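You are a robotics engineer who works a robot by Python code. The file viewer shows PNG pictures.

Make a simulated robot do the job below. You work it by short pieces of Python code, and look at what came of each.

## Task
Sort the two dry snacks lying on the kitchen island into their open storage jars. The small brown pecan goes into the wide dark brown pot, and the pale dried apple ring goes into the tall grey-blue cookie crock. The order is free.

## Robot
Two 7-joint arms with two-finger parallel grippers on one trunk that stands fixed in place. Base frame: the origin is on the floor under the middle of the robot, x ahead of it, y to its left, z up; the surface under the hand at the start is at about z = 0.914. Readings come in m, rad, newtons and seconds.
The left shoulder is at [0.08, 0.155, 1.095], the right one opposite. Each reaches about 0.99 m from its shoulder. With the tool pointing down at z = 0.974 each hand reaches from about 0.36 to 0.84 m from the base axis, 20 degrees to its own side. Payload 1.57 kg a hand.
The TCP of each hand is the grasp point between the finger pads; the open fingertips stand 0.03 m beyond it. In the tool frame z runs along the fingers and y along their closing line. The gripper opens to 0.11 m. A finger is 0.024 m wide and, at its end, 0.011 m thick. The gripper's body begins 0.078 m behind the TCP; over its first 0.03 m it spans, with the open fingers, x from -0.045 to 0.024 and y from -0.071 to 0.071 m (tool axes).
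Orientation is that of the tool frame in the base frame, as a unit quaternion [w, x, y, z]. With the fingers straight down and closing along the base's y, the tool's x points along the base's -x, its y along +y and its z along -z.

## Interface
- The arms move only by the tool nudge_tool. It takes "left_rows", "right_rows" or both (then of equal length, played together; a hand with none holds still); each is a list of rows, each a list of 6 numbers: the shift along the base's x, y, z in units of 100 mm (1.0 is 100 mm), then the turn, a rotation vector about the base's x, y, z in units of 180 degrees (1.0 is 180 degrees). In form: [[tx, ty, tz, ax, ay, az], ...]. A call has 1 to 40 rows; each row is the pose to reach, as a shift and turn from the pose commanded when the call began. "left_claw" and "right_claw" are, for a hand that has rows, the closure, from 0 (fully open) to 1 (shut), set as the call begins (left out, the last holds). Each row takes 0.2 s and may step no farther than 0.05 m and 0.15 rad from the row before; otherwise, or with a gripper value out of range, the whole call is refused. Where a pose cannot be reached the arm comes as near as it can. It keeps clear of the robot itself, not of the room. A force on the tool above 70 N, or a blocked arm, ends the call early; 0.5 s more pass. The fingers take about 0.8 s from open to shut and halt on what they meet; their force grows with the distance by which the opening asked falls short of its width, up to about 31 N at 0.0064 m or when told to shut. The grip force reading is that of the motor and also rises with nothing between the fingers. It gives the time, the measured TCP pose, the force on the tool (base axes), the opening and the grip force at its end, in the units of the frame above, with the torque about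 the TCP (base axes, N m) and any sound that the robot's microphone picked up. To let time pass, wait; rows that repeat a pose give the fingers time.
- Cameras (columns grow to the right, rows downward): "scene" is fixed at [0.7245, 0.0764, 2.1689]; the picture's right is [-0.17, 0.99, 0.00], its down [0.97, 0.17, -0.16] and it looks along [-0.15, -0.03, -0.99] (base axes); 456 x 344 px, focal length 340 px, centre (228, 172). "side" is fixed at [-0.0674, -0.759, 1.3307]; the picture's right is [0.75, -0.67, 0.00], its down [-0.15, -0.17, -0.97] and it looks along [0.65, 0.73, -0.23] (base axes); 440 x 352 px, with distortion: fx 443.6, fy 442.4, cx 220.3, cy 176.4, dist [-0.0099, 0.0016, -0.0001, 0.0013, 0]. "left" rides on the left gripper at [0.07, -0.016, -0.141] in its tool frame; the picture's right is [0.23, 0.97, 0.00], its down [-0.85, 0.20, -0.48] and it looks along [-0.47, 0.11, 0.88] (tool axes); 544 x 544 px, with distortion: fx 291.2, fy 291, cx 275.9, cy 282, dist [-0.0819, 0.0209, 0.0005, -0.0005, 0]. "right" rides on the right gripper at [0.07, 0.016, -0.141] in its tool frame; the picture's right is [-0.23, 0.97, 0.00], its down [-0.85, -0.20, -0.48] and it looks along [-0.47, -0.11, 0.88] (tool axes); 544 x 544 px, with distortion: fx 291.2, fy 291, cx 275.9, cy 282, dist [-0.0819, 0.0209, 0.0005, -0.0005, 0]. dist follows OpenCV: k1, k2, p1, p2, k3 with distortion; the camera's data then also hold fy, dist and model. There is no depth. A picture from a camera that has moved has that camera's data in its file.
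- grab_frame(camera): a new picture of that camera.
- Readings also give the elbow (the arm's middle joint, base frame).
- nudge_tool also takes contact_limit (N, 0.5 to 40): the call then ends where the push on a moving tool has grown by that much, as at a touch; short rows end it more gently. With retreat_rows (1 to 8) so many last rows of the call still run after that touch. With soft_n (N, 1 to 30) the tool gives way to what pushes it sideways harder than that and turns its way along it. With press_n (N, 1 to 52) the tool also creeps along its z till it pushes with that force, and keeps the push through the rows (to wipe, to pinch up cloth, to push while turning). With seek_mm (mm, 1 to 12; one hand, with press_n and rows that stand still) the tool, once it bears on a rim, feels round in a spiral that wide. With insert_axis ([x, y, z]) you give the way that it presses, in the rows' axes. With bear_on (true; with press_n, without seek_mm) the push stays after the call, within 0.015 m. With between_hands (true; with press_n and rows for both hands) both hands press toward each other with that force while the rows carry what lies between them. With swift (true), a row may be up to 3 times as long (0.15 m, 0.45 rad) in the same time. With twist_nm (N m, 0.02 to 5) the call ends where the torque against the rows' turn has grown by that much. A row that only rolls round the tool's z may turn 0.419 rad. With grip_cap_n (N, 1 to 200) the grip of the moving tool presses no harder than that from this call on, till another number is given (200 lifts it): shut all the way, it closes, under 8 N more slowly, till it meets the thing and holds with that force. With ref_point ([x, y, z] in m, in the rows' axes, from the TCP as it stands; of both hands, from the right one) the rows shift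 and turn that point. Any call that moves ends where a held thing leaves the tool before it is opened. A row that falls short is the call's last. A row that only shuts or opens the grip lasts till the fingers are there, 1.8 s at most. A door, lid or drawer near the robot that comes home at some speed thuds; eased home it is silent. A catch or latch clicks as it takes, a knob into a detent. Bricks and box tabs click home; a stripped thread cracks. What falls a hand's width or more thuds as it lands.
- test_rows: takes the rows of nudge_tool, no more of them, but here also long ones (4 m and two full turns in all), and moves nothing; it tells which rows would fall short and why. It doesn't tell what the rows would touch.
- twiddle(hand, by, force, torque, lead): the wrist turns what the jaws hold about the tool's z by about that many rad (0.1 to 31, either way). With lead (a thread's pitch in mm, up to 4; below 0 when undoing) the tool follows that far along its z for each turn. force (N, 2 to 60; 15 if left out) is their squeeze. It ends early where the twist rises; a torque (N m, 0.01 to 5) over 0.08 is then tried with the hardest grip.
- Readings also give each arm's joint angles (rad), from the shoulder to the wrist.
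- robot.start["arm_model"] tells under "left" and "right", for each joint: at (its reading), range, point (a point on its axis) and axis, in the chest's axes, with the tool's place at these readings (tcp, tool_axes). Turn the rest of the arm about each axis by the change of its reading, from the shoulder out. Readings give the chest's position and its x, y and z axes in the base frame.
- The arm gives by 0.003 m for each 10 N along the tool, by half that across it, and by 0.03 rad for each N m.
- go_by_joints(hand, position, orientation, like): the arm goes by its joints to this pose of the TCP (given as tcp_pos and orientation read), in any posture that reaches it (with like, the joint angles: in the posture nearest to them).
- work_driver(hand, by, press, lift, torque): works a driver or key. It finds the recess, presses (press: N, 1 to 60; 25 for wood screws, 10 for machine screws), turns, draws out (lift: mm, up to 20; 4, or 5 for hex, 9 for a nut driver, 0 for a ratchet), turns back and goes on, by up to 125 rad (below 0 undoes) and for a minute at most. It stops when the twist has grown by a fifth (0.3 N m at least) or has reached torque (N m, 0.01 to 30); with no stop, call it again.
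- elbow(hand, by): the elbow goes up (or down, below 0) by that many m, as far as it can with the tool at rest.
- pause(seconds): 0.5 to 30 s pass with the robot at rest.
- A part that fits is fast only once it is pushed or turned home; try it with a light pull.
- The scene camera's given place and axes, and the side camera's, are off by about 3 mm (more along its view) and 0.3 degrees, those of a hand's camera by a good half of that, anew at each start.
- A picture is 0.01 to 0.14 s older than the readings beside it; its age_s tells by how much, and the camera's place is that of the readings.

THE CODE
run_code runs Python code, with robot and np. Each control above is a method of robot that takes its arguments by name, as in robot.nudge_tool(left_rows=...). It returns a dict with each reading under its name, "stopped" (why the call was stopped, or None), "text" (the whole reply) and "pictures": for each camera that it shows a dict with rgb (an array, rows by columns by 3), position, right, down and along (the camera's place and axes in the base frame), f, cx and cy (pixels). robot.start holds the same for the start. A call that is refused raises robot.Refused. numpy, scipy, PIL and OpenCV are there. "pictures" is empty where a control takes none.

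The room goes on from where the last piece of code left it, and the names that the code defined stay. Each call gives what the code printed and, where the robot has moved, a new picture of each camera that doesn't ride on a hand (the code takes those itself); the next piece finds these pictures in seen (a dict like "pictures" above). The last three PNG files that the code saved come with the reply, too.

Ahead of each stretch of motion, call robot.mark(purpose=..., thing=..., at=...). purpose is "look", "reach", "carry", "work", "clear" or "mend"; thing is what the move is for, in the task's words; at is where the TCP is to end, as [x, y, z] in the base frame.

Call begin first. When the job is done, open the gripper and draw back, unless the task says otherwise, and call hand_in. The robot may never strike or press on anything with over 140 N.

Request:
begin()

```text
The code runs in /workdir/runs/start0.
time_s: 0.0
left_tcp_pos: [0.4205, 0.1064, 1.3642]
left_orientation: [-0.001, 0.0, 1.0, 0.001]
left_force: [0.3, -0.4, 0.5]
left_ft_torque: [0.02, -0.02, -0.01]
left_gripper_width: 0.1101
left_grip_force: 0.0
left_joint angles: [-0.265, -0.026, 0.099, 1.4, -0.152, 1.82, 0.33]
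left_elbow: [0.1073, 0.2048, 1.4834]
right_tcp_pos: [0.4415, -0.26, 1.313]
right_orientation: [-0.001, 0.0, 1.0, -0.001]
right_force: [0.0, -0.3, 0.5]
right_ft_torque: [0.04, 0.0, 0.0]
right_gripper_width: 0.1101
right_grip_force: 0.0
right_joint angles: [0.075, -0.049, -0.01, 1.499, -0.161, 1.676, -0.103]
right_elbow: [0.0962, -0.2202, 1.4844]
chest position: [0.0825, -0.0012, 1.0945]
chest axes: [[1.0, 0.0, -0.0022], [0.0, 1.0, 0.0002], [0.0022, -0.0002, 1.0]]
at 0 s; pictures: scene, side
```

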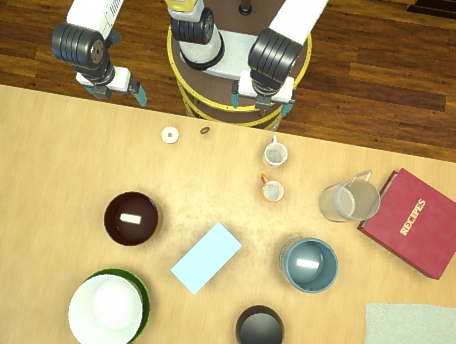

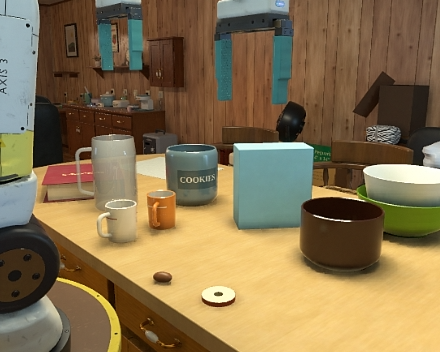

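```python
from PIL import Image
import cv2
print(robot.start.keys())
P=robot.start['pictures']
for k,v in P.items():
    print(k,{a:b for a,b in v.items() if a!='rgb'})
    Image.fromarray(v['rgb']).resize((v['rgb'].shape[1]*3,v['rgb'].shape[0]*3),Image.BICUBIC).save(k+'.png')
r=robot.grab_frame(camera='right'); 
R0=r['pictures']['right']; print({a:b for a,b in R0.items() if a!='rgb'})
l=robot.grab_frame(camera='left'); L0=l['pictures']['left']
Image.fromarray(np.hstack([L0['rgb'],R0['rgb']])).resize((1632,816),Image.BICUBIC).save('hands.png')
print(robot.start['arm_model'])
```

```text
dict_keys(['stopped', 'text', 'time_s', 'left_tcp_pos', 'left_orientation', 'left_force', 'left_ft_torque', 'left_gripper_width', 'left_grip_force', 'left_joint angles', 'left_elbow', 'right_tcp_pos', 'right_orientation', 'right_force', 'right_ft_torque', 'right_gripper_width', 'right_grip_force', 'right_joint angles', 'right_elbow', 'chest position', 'chest axes', 'pictures', 'arm_model'])
scene {'position': array([0.7245, 0.0764, 2.1689]), 'right': array([-0.1714,  0.9852,  0.    ]), 'down': array([ 0.9732,  0.1694, -0.1553]), 'along': array([-0.153 , -0.0266, -0.9879]), 'f': 340.2, 'cx': 228.0, 'cy': 172.0, 'age_s': 0.127}
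right {'position': array([ 0.3711, -0.2462,  1.4568]), 'right': array([2.279e-01, 9.737e-01, 8.000e-04]), 'down': array([ 0.8554, -0.2006,  0.4775]), 'along': array([ 0.4651, -0.1081, -0.8787]), 'f': 291.2, 'cx': 275.9, 'cy': 282.0, 'fy': 291.0, 'dist': array([-0.0819,  0.0209,  0.0005, -0.0005,  0.    ]), 'model': 'radial', 'age_s': 0.046}
left {'position': array([0.3519, 0.089 , 1.5053]), 'right': array([-2.259e-01,  9.741e-01,  1.000e-04]), 'down': array([0.8551, 0.1983, 0.4789]), 'along': array([ 0.4665,  0.1083, -0.8779]), 'f': 291.2, 'cx': 275.9, 'cy': 282.0, 'fy': 291.0, 'dist': array([-0.0819,  0.0209,  0.0005, -0.0005,  0.    ]), 'model': 'radial', 'age_s': 0.03}
side {'position': array([-0.0674, -0.759 ,  1.3307]), 'right': array([ 0.746, -0.666,  0.   ]), 'down': array([-0.1536, -0.172 , -0.973 ]), 'along': array([ 0.648 ,  0.7259, -0.2306]), 'f': 443.6, 'cx': 220.3, 'cy': 176.4, 'fy': 442.4, 'dist': array([-0.0099,  0.0016, -0.0001,  0.0013,  0.    ]), 'model': 'radial', 'age_s': 0.067}
{'position': array([ 0.3711, -0.2462,  1.4568]), 'right': array([2.279e-01, 9.737e-01, 8.000e-04]), 'down': array([ 0.8554, -0.2006,  0.4775]), 'along': array([ 0.4651, -0.1081, -0.8787]), 'f': 291.2, 'cx': 275.9, 'cy': 282.0, 'fy': 291.0, 'dist': array([-0.0819,  0.0209,  0.0005, -0.0005,  0.    ]), 'model': 'radial', 'age_s': 0.046}
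{'left': {'at': [-0.26512, -0.02566, 0.09879, 1.39923, -0.15219, 1.82108, 0.32987], 'range': [[-2.25147, 2.25147], [-1.46608, 2.05949], [-2.56563, 2.56563], [0.03491, 2.56563], [-2.86234, 2.86234], [-2.00713, 2.00713], [-3.00197, 3.00197]], 'point': [[-0.0021, 0.1313, -0.1478], [-0.0024, 0.1553, 0.0003], [-0.0055, 0.1748, 0.1162], [0.0231, 0.207, 0.3901], [0.1178, 0.1807, 0.4549], [0.3344, 0.1065, 0.5143], [0.3346, 0.1065, 0.4443]], 'axis': [[-0.0022, 0.1596, 0.9872], [0.2624, 0.9527, -0.1534], [0.0268, -0.1661, -0.9857], [0.3562, 0.9229, -0.1458], [-0.9157, 0.3138, -0.251], [0.324, 0.9461, 0.0009], [-0.0034, 0.0002, 1.0]], 'slides': [False, False, False, False, False, False, False], 'tcp': [0.3352, 0.1064, 0.2713], 'tool_axes': [[-1.0, 0.0, -0.0034], [0.0, 1.0, -0.0002], [0.0034, -0.0002, -1.0]]}, 'right': {'at': [0.07435, -0.04957, -0.01065, 1.50011, -0.16074, 1.67482, -0.10315], 'range': [[-2.25147, 2.25147], [-1.46608, 2.05949], [-2.56563, 2.56563], [0.03491, 2.56563], [-2.86234, 2.86234], [-2.00713, 2.00713], [-3.00197, 3.00197]], 'point': [[-0.0021, -0.1309, -0.1478], [-0.0024, -0.1547, 0.0003], [-0.0084, -0.173, 0.1164], [0.0158, -0.2191, 0.3887], [0.1211, -0.2362, 0.4384], [0.355, -0.2604, 0.4638], [0.3553, -0.2605, 0.3938]], 'axis': [[0.0022, 0.1591, -0.9873], [0.0739, 0.9845, 0.1588], [-0.0515, -0.1552, 0.9865], [0.0845, 0.9836, 0.1592], [0.989, -0.1023, 0.1071], [0.1029, 0.9947, 0.0001], [0.0033, -0.0003, -1.0]], 'slides': [False, False, False, False, False, False, False], 'tcp': [0.3558, -0.2605, 0.2208], 'tool_axes': [[-1.0, 0.0, -0.0033], [0.0, 1.0, -0.0003], [0.0033, -0.0003, -1.0]]}}
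at 0 s; pictures: left.png, side.png, hands.png
```

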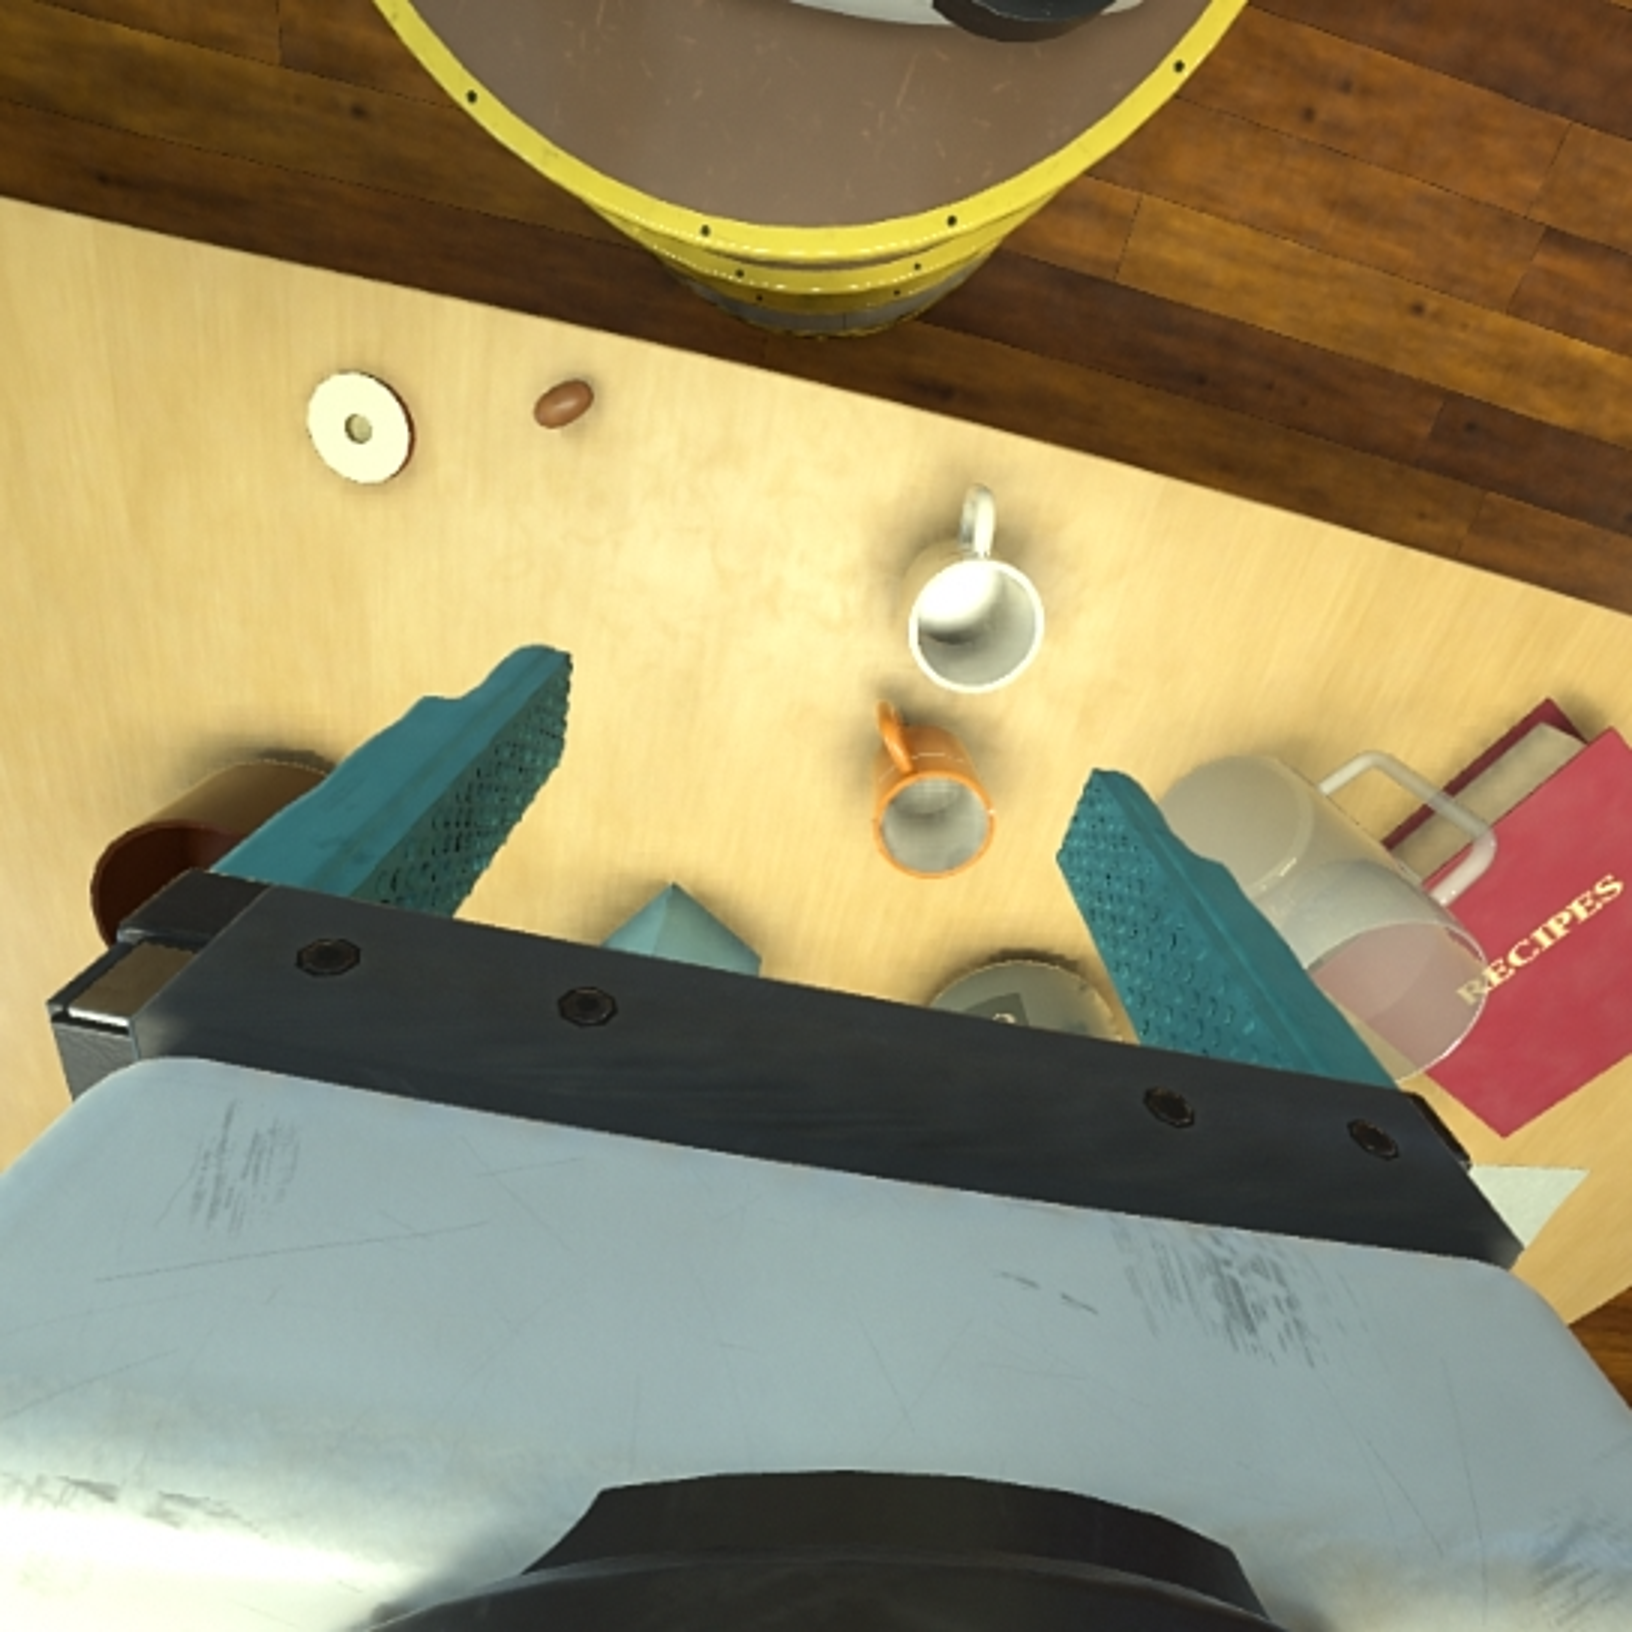

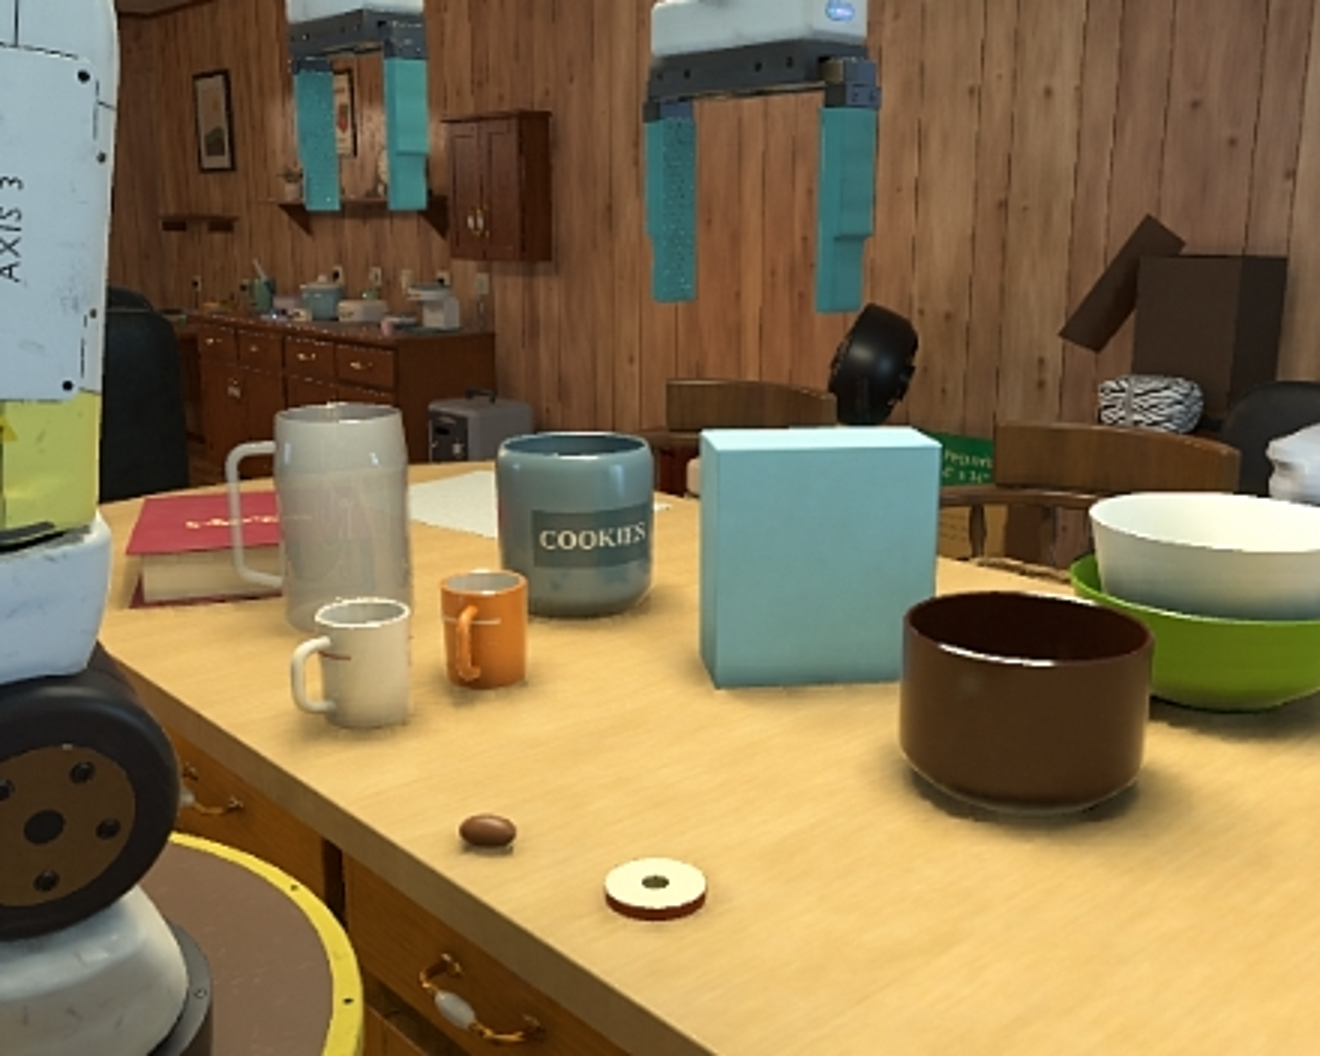

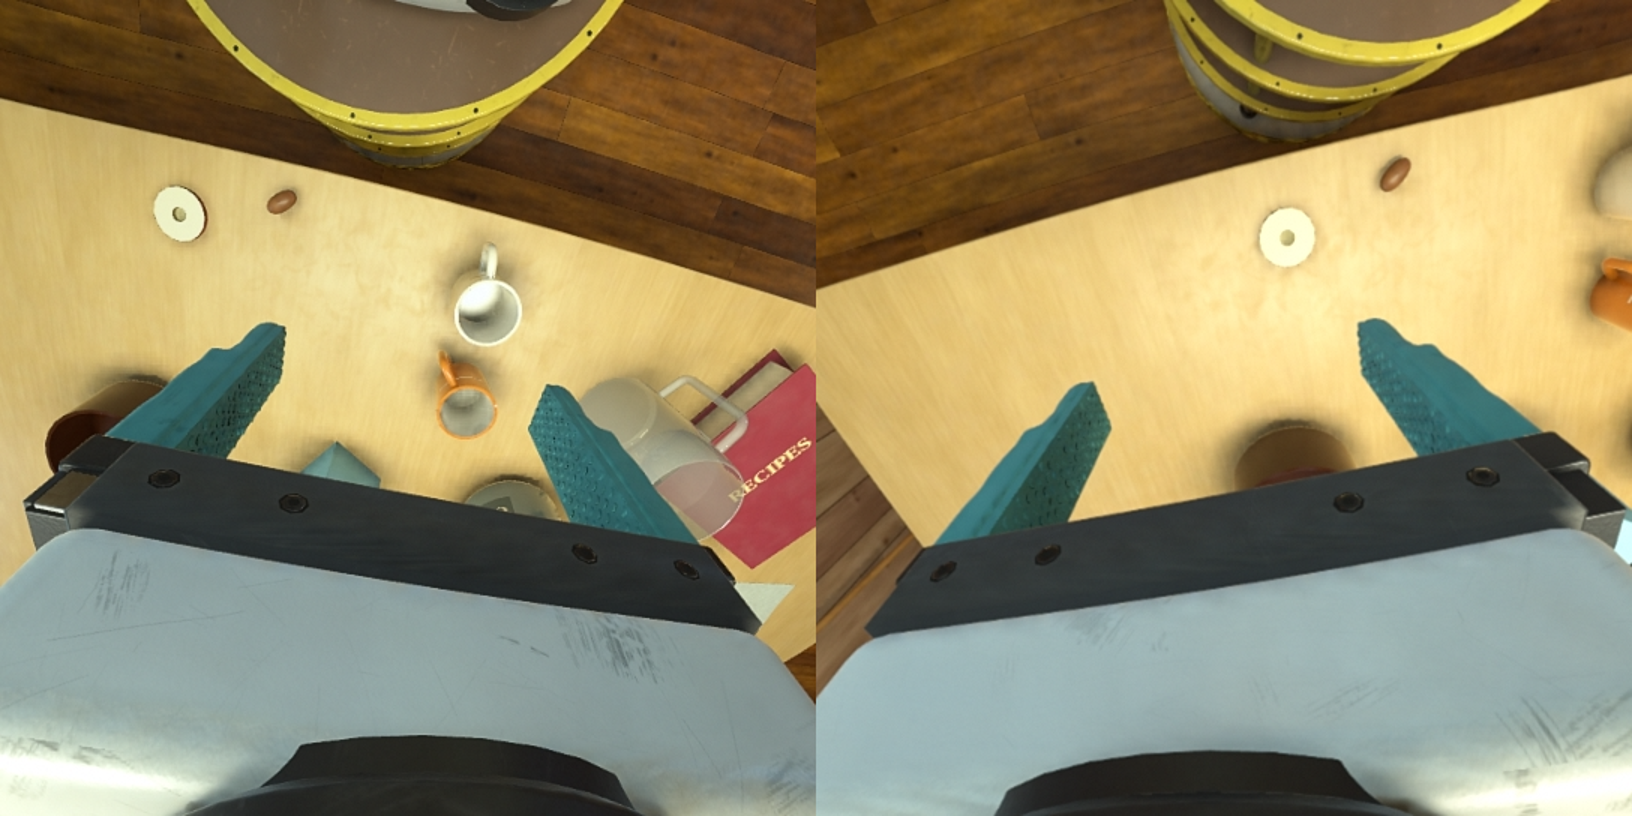

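```python
def KD(c):
    K=np.array([[c['f'],0,c['cx']],[0,c.get('fy',c['f']),c['cy']],[0,0,1.]])
    return K,np.array(c.get('dist',np.zeros(5)),float)
def Rc(c): return np.array([c['right'],c['down'],c['along']]).T
def ray(c,uv):
    K,D=KD(c)
    p=cv2.undistortPoints(np.array(uv,float).reshape(-1,1,2),K,D).reshape(-1,2)
    d=np.c_[p,np.ones(len(p))]@Rc(c).T
    d/=np.linalg.norm(d,axis=1)[:,None]
    return d if np.ndim(uv)>1 else d[0]
def onz(c,uv,z):
    d=ray(c,uv); o=np.array(c['position'])
    return o+d*((z-o[2])/d[...,2])[...,None]
def proj(c,X):
    K,D=KD(c); Xc=(np.atleast_2d(X)-c['position'])@Rc(c)
    return cv2.projectPoints(Xc.reshape(-1,1,3).astype(float),np.zeros(3),np.zeros(3),K,D)[0].reshape(-1,2)
def tri(obs):
    A=np.zeros((3,3));b=np.zeros(3)
    for c,uv in obs:
        d=ray(c,uv);M=np.eye(3)-np.outer(d,d);A+=M;b+=M@c['position']
    X=np.linalg.solve(A,b)
    return X,[np.round(proj(c,X)[0]-uv,1) for c,uv in obs]
def crop(c,u,v,h,s=10):
    im=c['rgb'];u=int(round(u));v=int(round(v))
    p=np.pad(im,((h,h),(h,h),(0,0)))[v:v+2*h,u:u+2*h]
    return cv2.resize(p,None,fx=s,fy=s,interpolation=cv2.INTER_CUBIC)
S0,D0=P['scene'],P['side']
pec=[(S0,(205,130)),(D0,(162,277)),(L0,(188,134)),(R0,(386,116))]
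rng=[(S0,(170,135)),(D0,(218,294)),(L0,(119,142)),(R0,(314,158))]
Image.fromarray(np.vstack([np.hstack([crop(c,*uv,24,8) for c,uv in o]) for o in (pec,rng)])).save('crops.png')
print(tri(pec));print(tri(rng))
Image.fromarray(S0['rgb']).resize((456*3,344*3),Image.BICUBIC).save('scene.png')
```

```text
(array([ 0.39319618, -0.06675313,  0.92740246]), [array([0.6, 1.1]), array([ 0.1, -0.5]), array([-1.6, -3. ]), array([0.1, 0.2])])
(array([ 0.43317735, -0.19292123,  0.92548374]), [array([0.8, 0.8]), array([ 0.4, -0.2]), array([-1.7, -2.7]), array([0.2, 0.6])])
at 0 s; pictures: crops.png, scene.png
```

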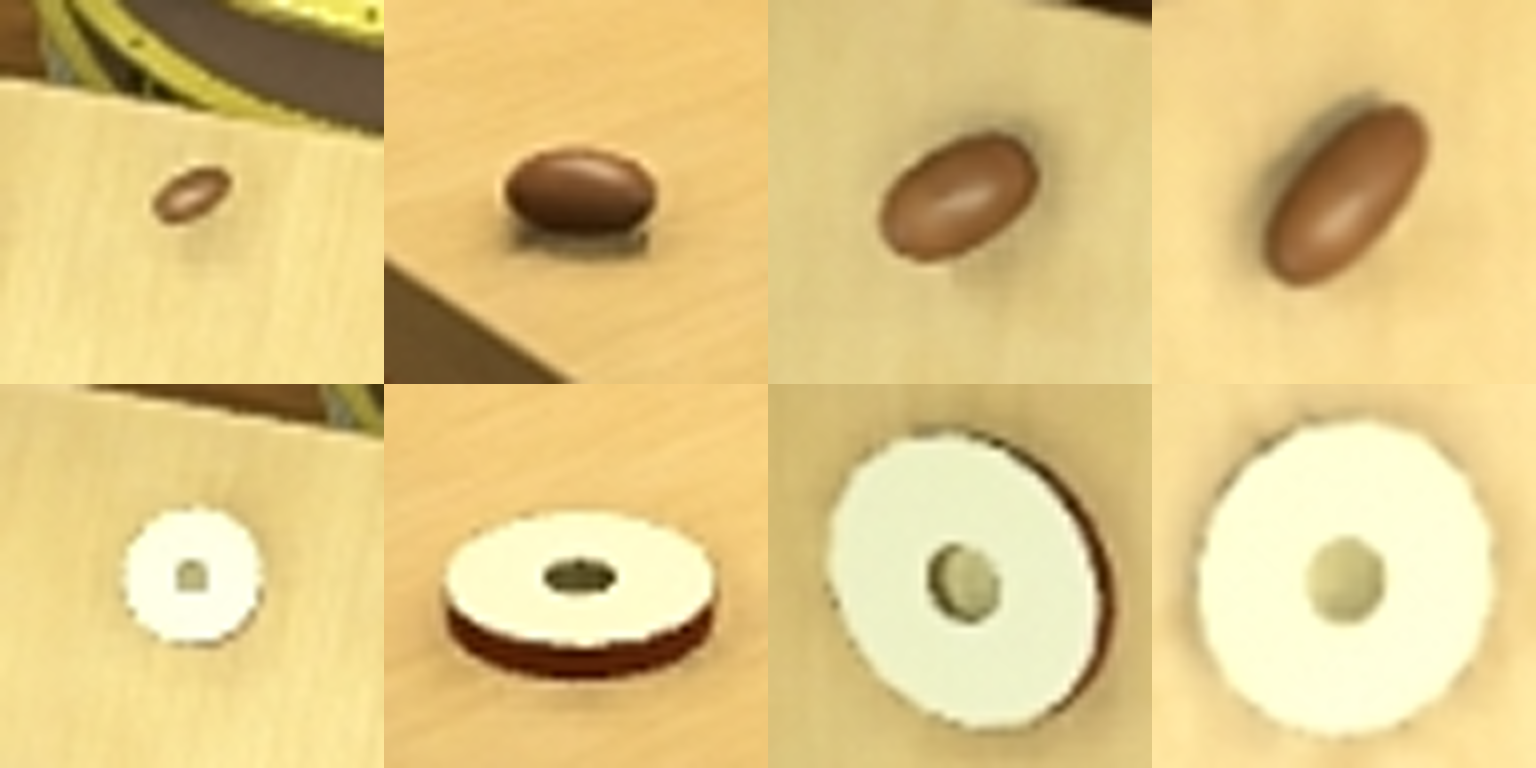

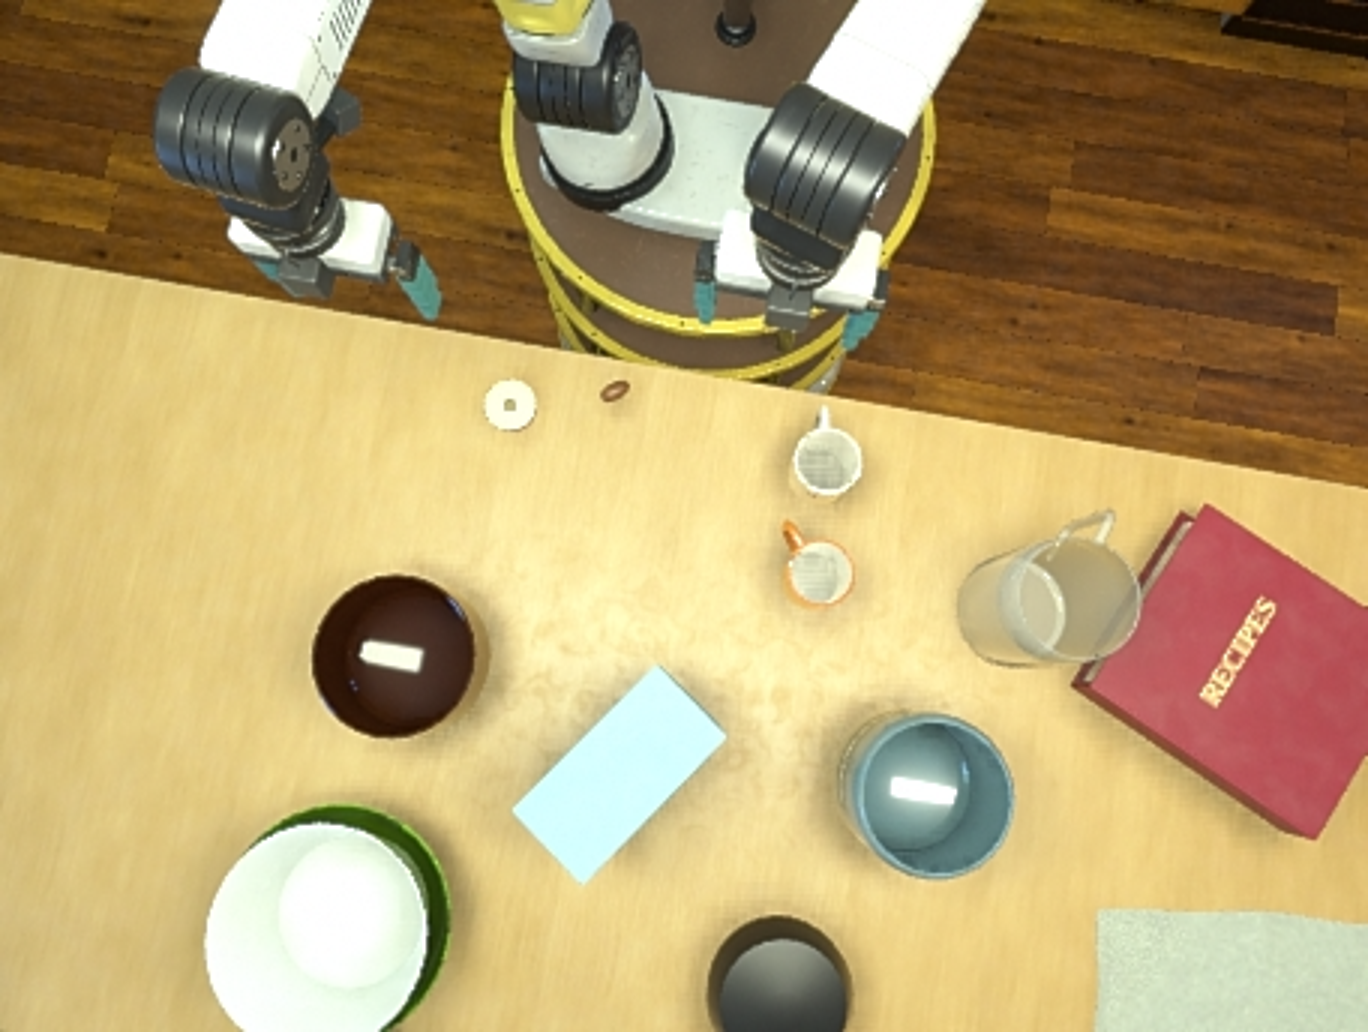

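```python
from scipy.optimize import least_squares
def px(p,s=3): return (np.array(p,float)+0.5)/s-0.5
def fitrim(obs,x0):
    def res(p):
        out=[]
        t=np.linspace(0,2*np.pi,720)
        C=np.c_[p[0]+p[3]*np.cos(t),p[1]+p[3]*np.sin(t),np.full_like(t,p[2])]
        for c,uvs in obs:
            q=proj(c,C)
            for uv in uvs: out.append(np.min(np.linalg.norm(q-uv,axis=1)))
        return out
    s=least_squares(res,x0,diff_step=1e-4,x_scale=0.01);return s.x,np.round(s.fun,1)
pot,e=fitrim([(S0,px([(313,657),(393,575),(475,657),(393,738)])),(D0,px([(904,624),(1153,633),(1025,591),(1030,666)]))],[0.75,-0.27,1.03,0.09]);print(pot,e)
crk,e=fitrim([(S0,px([(851,795),(932,714),(1014,797),(932,879)])),(D0,px([(499,446),(650,446),(575,432),(575,456)]))],[0.8,0.3,1.1,0.08]);print(crk,e)
for a,b in [((659,666),(700,431)),((726,736),(700,431)),((659,666),(718,448)),((514,811),(941,445)),((583,883),(915,428))]:
    print(tri([(S0,px(a)),(D0,px(b))]))
# pecan ends
for c,uv0,pts in [(R0,(386,116),[(1418-1152,112),(1277-1152,277)]),(S0,(205,130),[(230,176),(155,214)]),(L0,(188,134),[(1036-768,160),(883-768,238)])]:
    E=onz(c,np.array([px(p,8)+np.array(uv0)-24 for p in pts]),0.926);d=E[1]-E[0];print(E.mean(0),np.linalg.norm(d),np.degrees(np.arctan2(d[1],d[0])))
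E=onz(R0,np.array([px(p,8)+np.array((314,158))-24 for p in [(1199-1152,578-384),(1494-1152,578-384),(1346-1152,419-384),(1346-1152,737-384)]]),0.924);print(E,np.linalg.norm(E[0]-E[1]),np.linalg.norm(E[2]-E[3]))
Image.fromarray(np.hstack([crop(D0,192,175,45,8),crop(S0,310,265,45,8)])).save('c1.png')
Image.fromarray(np.hstack([crop(D0,342,235,50,8),crop(S0,131,218,50,8)])).save('c2.png')
```

```text
[ 0.7545555  -0.24109768  1.03692578  0.08915777] [0.6 0.3 0.6 0.2 0.3 0.6 0.8 0.4]
[0.79815076 0.34623878 1.09455651 0.08251616] [0.4 0.3 0.1 0.1 0.2 0.4 0.4 0.2]
(array([0.71242801, 0.05440166, 1.15123819]), [array([ 2. , -1.5]), array([ 2.9, -0. ])])
(array([0.7729657 , 0.12726551, 1.13607103]), [array([ 0.4, -0.3]), array([ 0.5, -0. ])])
(array([0.7179017 , 0.04875705, 1.13651023]), [array([-0.,  0.]), array([-0.1, -0. ])])
(array([ 0.87989431, -0.06559082,  1.13547856]), [array([ 0.4, -0.2]), array([ 0.5, -0.1])])
(array([0.93702034, 0.01105718, 1.13501856]), [array([-0.6,  0.4]), array([-0.8,  0.1])])
[ 0.39283413 -0.06656938  0.926     ] 0.03971037792694992 -51.458446285604275
[ 0.38890152 -0.07143905  0.926     ] 0.03972597608496596 -52.386543521162245
[ 0.39865544 -0.06476371  0.926     ] 0.040234417509691735 -54.107775476991904
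[[ 0.42496964 -0.22395483  0.924     ]
 [ 0.43887725 -0.16213991  0.924     ]
 [ 0.40085221 -0.1876472   0.924     ]
 [ 0.46463182 -0.1990298   0.924     ]] 0.06336013075310197 0.06478736030446418
at 0 s; pictures: c1.png, c2.png
```

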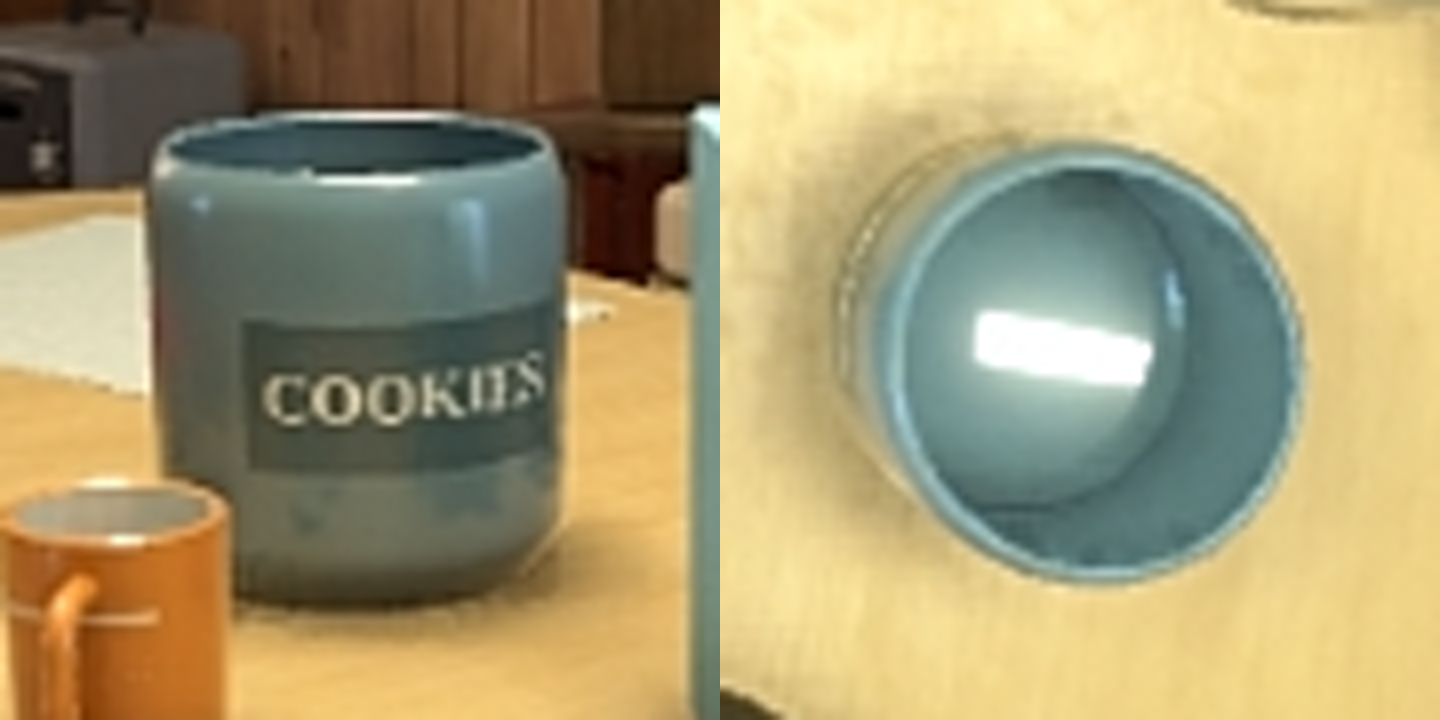

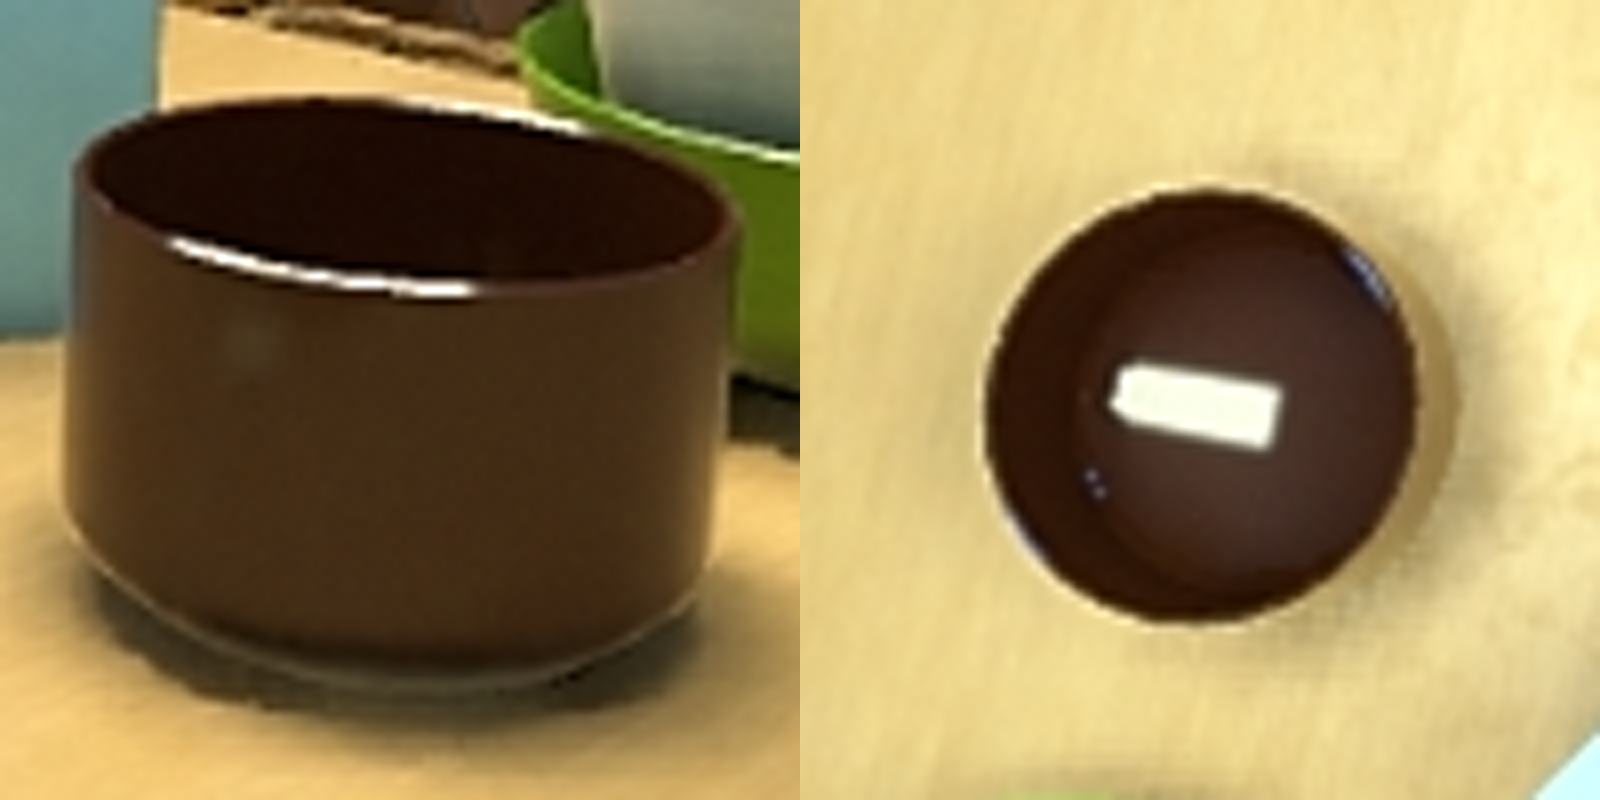

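```python
from scipy.spatial.transform import Rotation as Rot
def Rq(q): return Rot.from_quat([q[1],q[2],q[3],q[0]])
def drawbox(img,c,u0,v0,h,s,T,R,xs,ys,z,col):
    pts=np.array([[xs[0],ys[0],z],[xs[1],ys[0],z],[xs[1],ys[1],z],[xs[0],ys[1],z]])
    q=(proj(c,R.apply(pts)+T)-[u0-h,v0-h]+0.5)*s-0.5
    cv2.polylines(img,[np.round(q).astype(np.int32)],True,col,1,cv2.LINE_AA)
st=robot.start
T=np.array(st['right_tcp_pos']);R=Rq(st['right_orientation'])
a=crop(D0,254,50,55,7).copy(); b=crop(S0,105,75,55,7).copy()
for im,c,u,v in [(a,D0,254,50),(b,S0,105,75)]:
    drawbox(im,c,u,v,55,7,T,R,(-.045,.024),(-.071,.071),-.108,(255,0,0))
    drawbox(im,c,u,v,55,7,T,R,(-.012,.012),(-.06,.06),-.078,(0,255,0))
    drawbox(im,c,u,v,55,7,T,R,(-.012,.012),(-.055,.055),.03,(255,255,0))
Image.fromarray(np.hstack([a,b])).save('g.png')
T2=np.array(st['left_tcp_pos']);R2=Rq(st['left_orientation'])
a=crop(D0,120,40,55,7).copy(); b=crop(S0,265,80,55,7).copy()
for im,c,u,v in [(a,D0,120,40),(b,S0,265,80)]:
    drawbox(im,c,u,v,55,7,T2,R2,(-.045,.024),(-.071,.071),-.108,(255,0,0))
    drawbox(im,c,u,v,55,7,T2,R2,(-.012,.012),(-.06,.06),-.078,(0,255,0))
    drawbox(im,c,u,v,55,7,T2,R2,(-.012,.012),(-.055,.055),.03,(255,255,0))
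Image.fromarray(np.hstack([a,b])).save('g2.png')
Rdown=Rot.from_quat([0,1,0,0])
def ori(yaw): return Rot.from_euler('z',yaw,degrees=True)*Rdown
def row(p0,R0_,p,R_): return list((np.array(p)-p0)*10)+list((R_*R0_.inv()).as_rotvec()/np.pi)
print(robot.test_rows(right_rows=[row(T,R,p,ori(y)) for p,y in [((.393,-.067,1.03),-52),((.393,-.067,.946),-52),((.42,-.08,1.1),-52),((.7546,-.241,1.1),-20),((.7546,-.241,.96),-20)]])['text'])
for yw in (-60,-30,0):
  print(robot.test_rows(left_rows=[row(T2,R2,p,ori(y)) for p,y in [((.433,-.193,1.03),yw),((.433,-.193,.946),yw),((.45,-.18,1.1),yw),((.798,.346,1.17),15),((.798,.346,1.02),15),((.798,.346,.97),15)]])['text'])
```

```text
every row is in reach
left hand would fall short: row 1, 2, 3, 4, 5, 6 (row 1: the arm would meet the other arm; short by 0.068 m and 0.157 rad; no clear posture reaches the last pose from here; it does with the tool turned by [0.07, -0.244, 0.0] rad about the base axes)
left hand would fall short: row 1, 2, 3, 4, 5, 6 (row 1: the arm would meet the other arm; short by 0.07 m and 0.07 rad; no clear posture reaches the last pose from here; it does with the tool turned by [0.07, -0.244, 0.0] rad about the base axes)
left hand would fall short: row 1, 2, 3, 4, 5, 6 (row 1: the arm would meet the other arm; short by 0.07 m and 0.0 rad; no clear posture reaches the last pose from here; it does with the tool turned by [0.07, -0.244, 0.0] rad about the base axes)
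at 0 s; pictures: scene, side, g.png, g2.png
```

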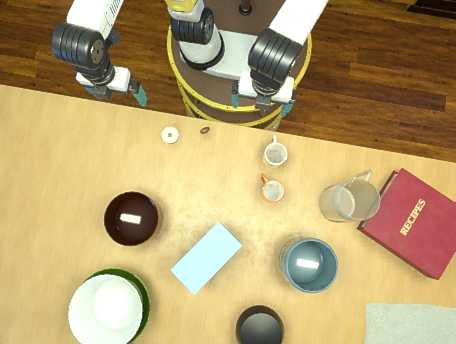

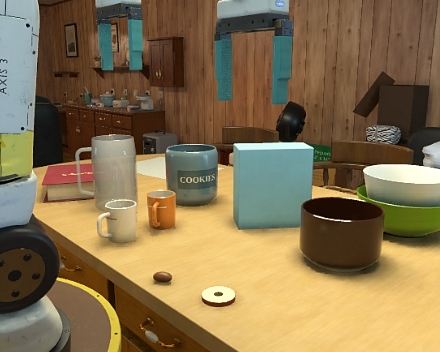

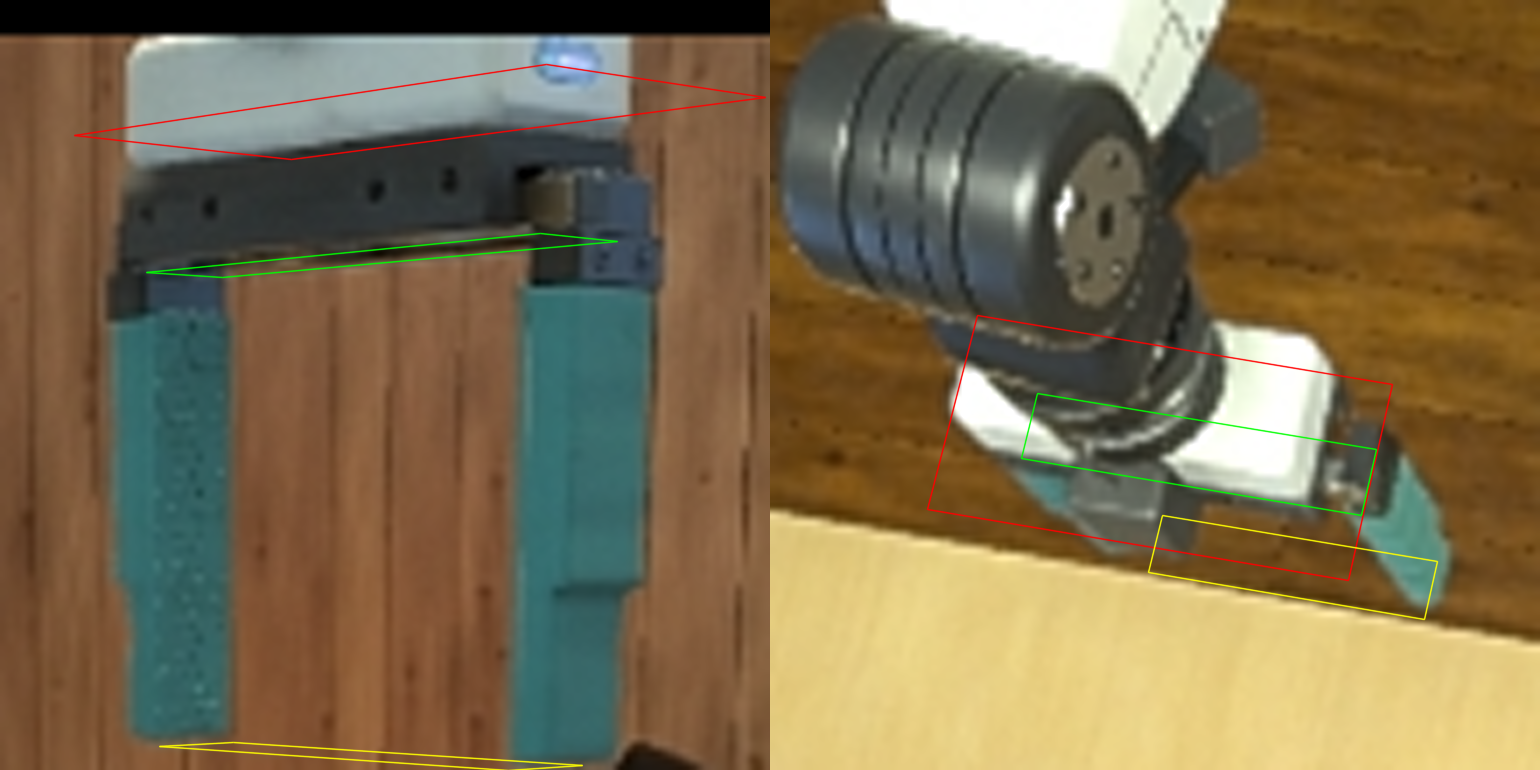

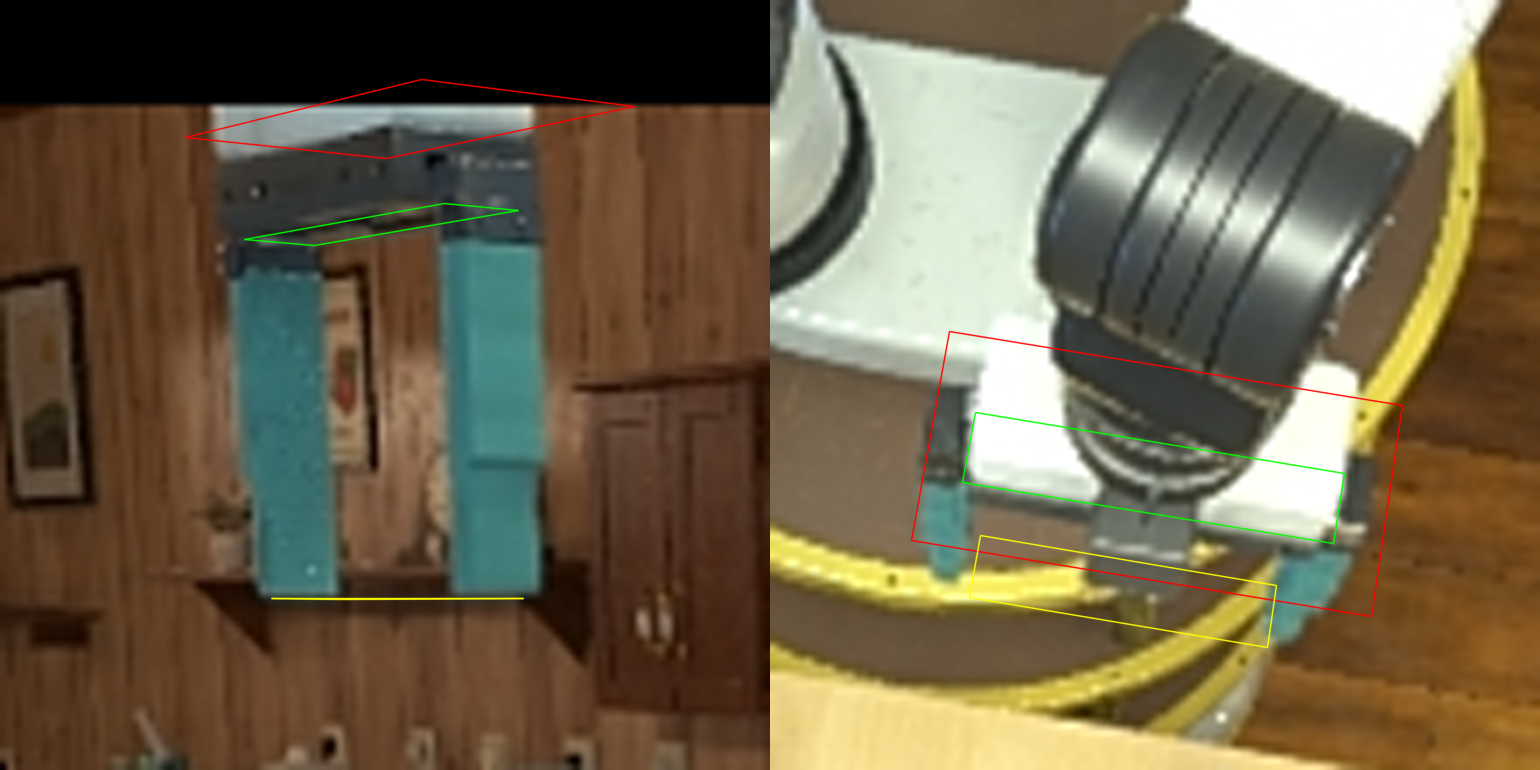

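```python
az=np.degrees(np.arctan2(.346-.155,.798-.08));print(az)
def ori2(yaw,lean): # lean>0: fingers point outward (away from robot)
    return Rot.from_euler('z',yaw,degrees=True)*Rot.from_euler('y',-lean,degrees=True)*Rdown
for lean in (0,4,8,12,16):
  for depth in (-0.06,0.06,0.08,0.10,0.12):
    Rr=ori2(az,lean); zt=Rr.apply([0,0,1])
    p=np.array([.798,.346,1.095])+zt*depth
    t=robot.test_rows(left_rows=[row(T2,R2,(.7,.3,1.2),Rr),row(T2,R2,p,Rr)])['text']
    print(lean,depth,np.round(p,3),t[:170])
```

```text
14.896644297320002
0 -0.06 [0.798 0.346 1.155] left hand would fall short: row 2 (row 2: the arm is stretched; short by 0.084 m and 0.0 rad; no clear posture reaches the last pose from here; it does with the tool turn
0 0.06 [0.798 0.346 1.035] left hand would fall short: row 2 (row 2: the arm is stretched; short by 0.07 m and 0.0 rad; no clear posture reaches the last pose from here; it does with the tool turne
0 0.08 [0.798 0.346 1.015] left hand would fall short: row 2 (row 2: the arm is stretched; short by 0.054 m and 0.0 rad; no clear posture reaches the last pose from here; it does with the tool turn
0 0.1 [0.798 0.346 0.995] left hand would fall short: row 2 (row 2: the arm is stretched; short by 0.035 m and 0.0 rad; no clear posture reaches the last pose from here; it does with the tool turn
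0 0.12 [0.798 0.346 0.975] left hand would fall short: row 2 (row 2: the arm is stretched; short by 0.025 m and 0.0 rad; no clear posture reaches the last pose from here; it does with the tool turn
4 -0.06 [0.794 0.345 1.155] left hand would fall short: row 2 (row 2: the arm is stretched; short by 0.055 m and 0.0 rad; no clear posture reaches the last pose from here; it does with the tool turn
4 0.06 [0.802 0.347 1.035] left hand would fall short: row 2 (row 2: the arm is stretched; short by 0.022 m and 0.0 rad; no clear posture reaches the last pose from here; it does with the tool turn
4 0.08 [0.803 0.347 1.015] left hand would fall short: row 2 (row 2: the arm is stretched; short by 0.011 m and 0.0 rad; no clear posture reaches the last pose from here; it does with the tool turn
4 0.1 [0.805 0.348 0.995] every row is in reach
4 0.12 [0.806 0.348 0.975] every row is in reach
8 -0.06 [0.79  0.344 1.154] left hand would fall short: row 2 (row 2: the arm is stretched; short by 0.026 m and 0.0 rad; no clear posture reaches the last pose from here; it does with the tool turn
8 0.06 [0.806 0.348 1.036] every row is in reach
8 0.08 [0.809 0.349 1.016] every row is in reach
8 0.1 [0.811 0.35  0.996] every row is in reach
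8 0.12 [0.814 0.35  0.976] every row is in reach
12 -0.06 [0.786 0.343 1.154] every row is in reach
12 0.06 [0.81  0.349 1.036] every row is in reach
12 0.08 [0.814 0.35  1.017] every row is in reach
12 0.1 [0.818 0.351 0.997] every row is in reach
12 0.12 [0.822 0.352 0.978] every row is in reach
16 -0.06 [0.782 0.342 1.153] every row is in reach
16 0.06 [0.814 0.35  1.037] every row is in reach
16 0.08 [0.819 0.352 1.018] every row is in reach
16 0.1 [0.825 0.353 0.999] every row is in reach
16 0.12 [0.83  0.355 0.98 ] every row is in reach
at 0 s; pictures: scene, side
```

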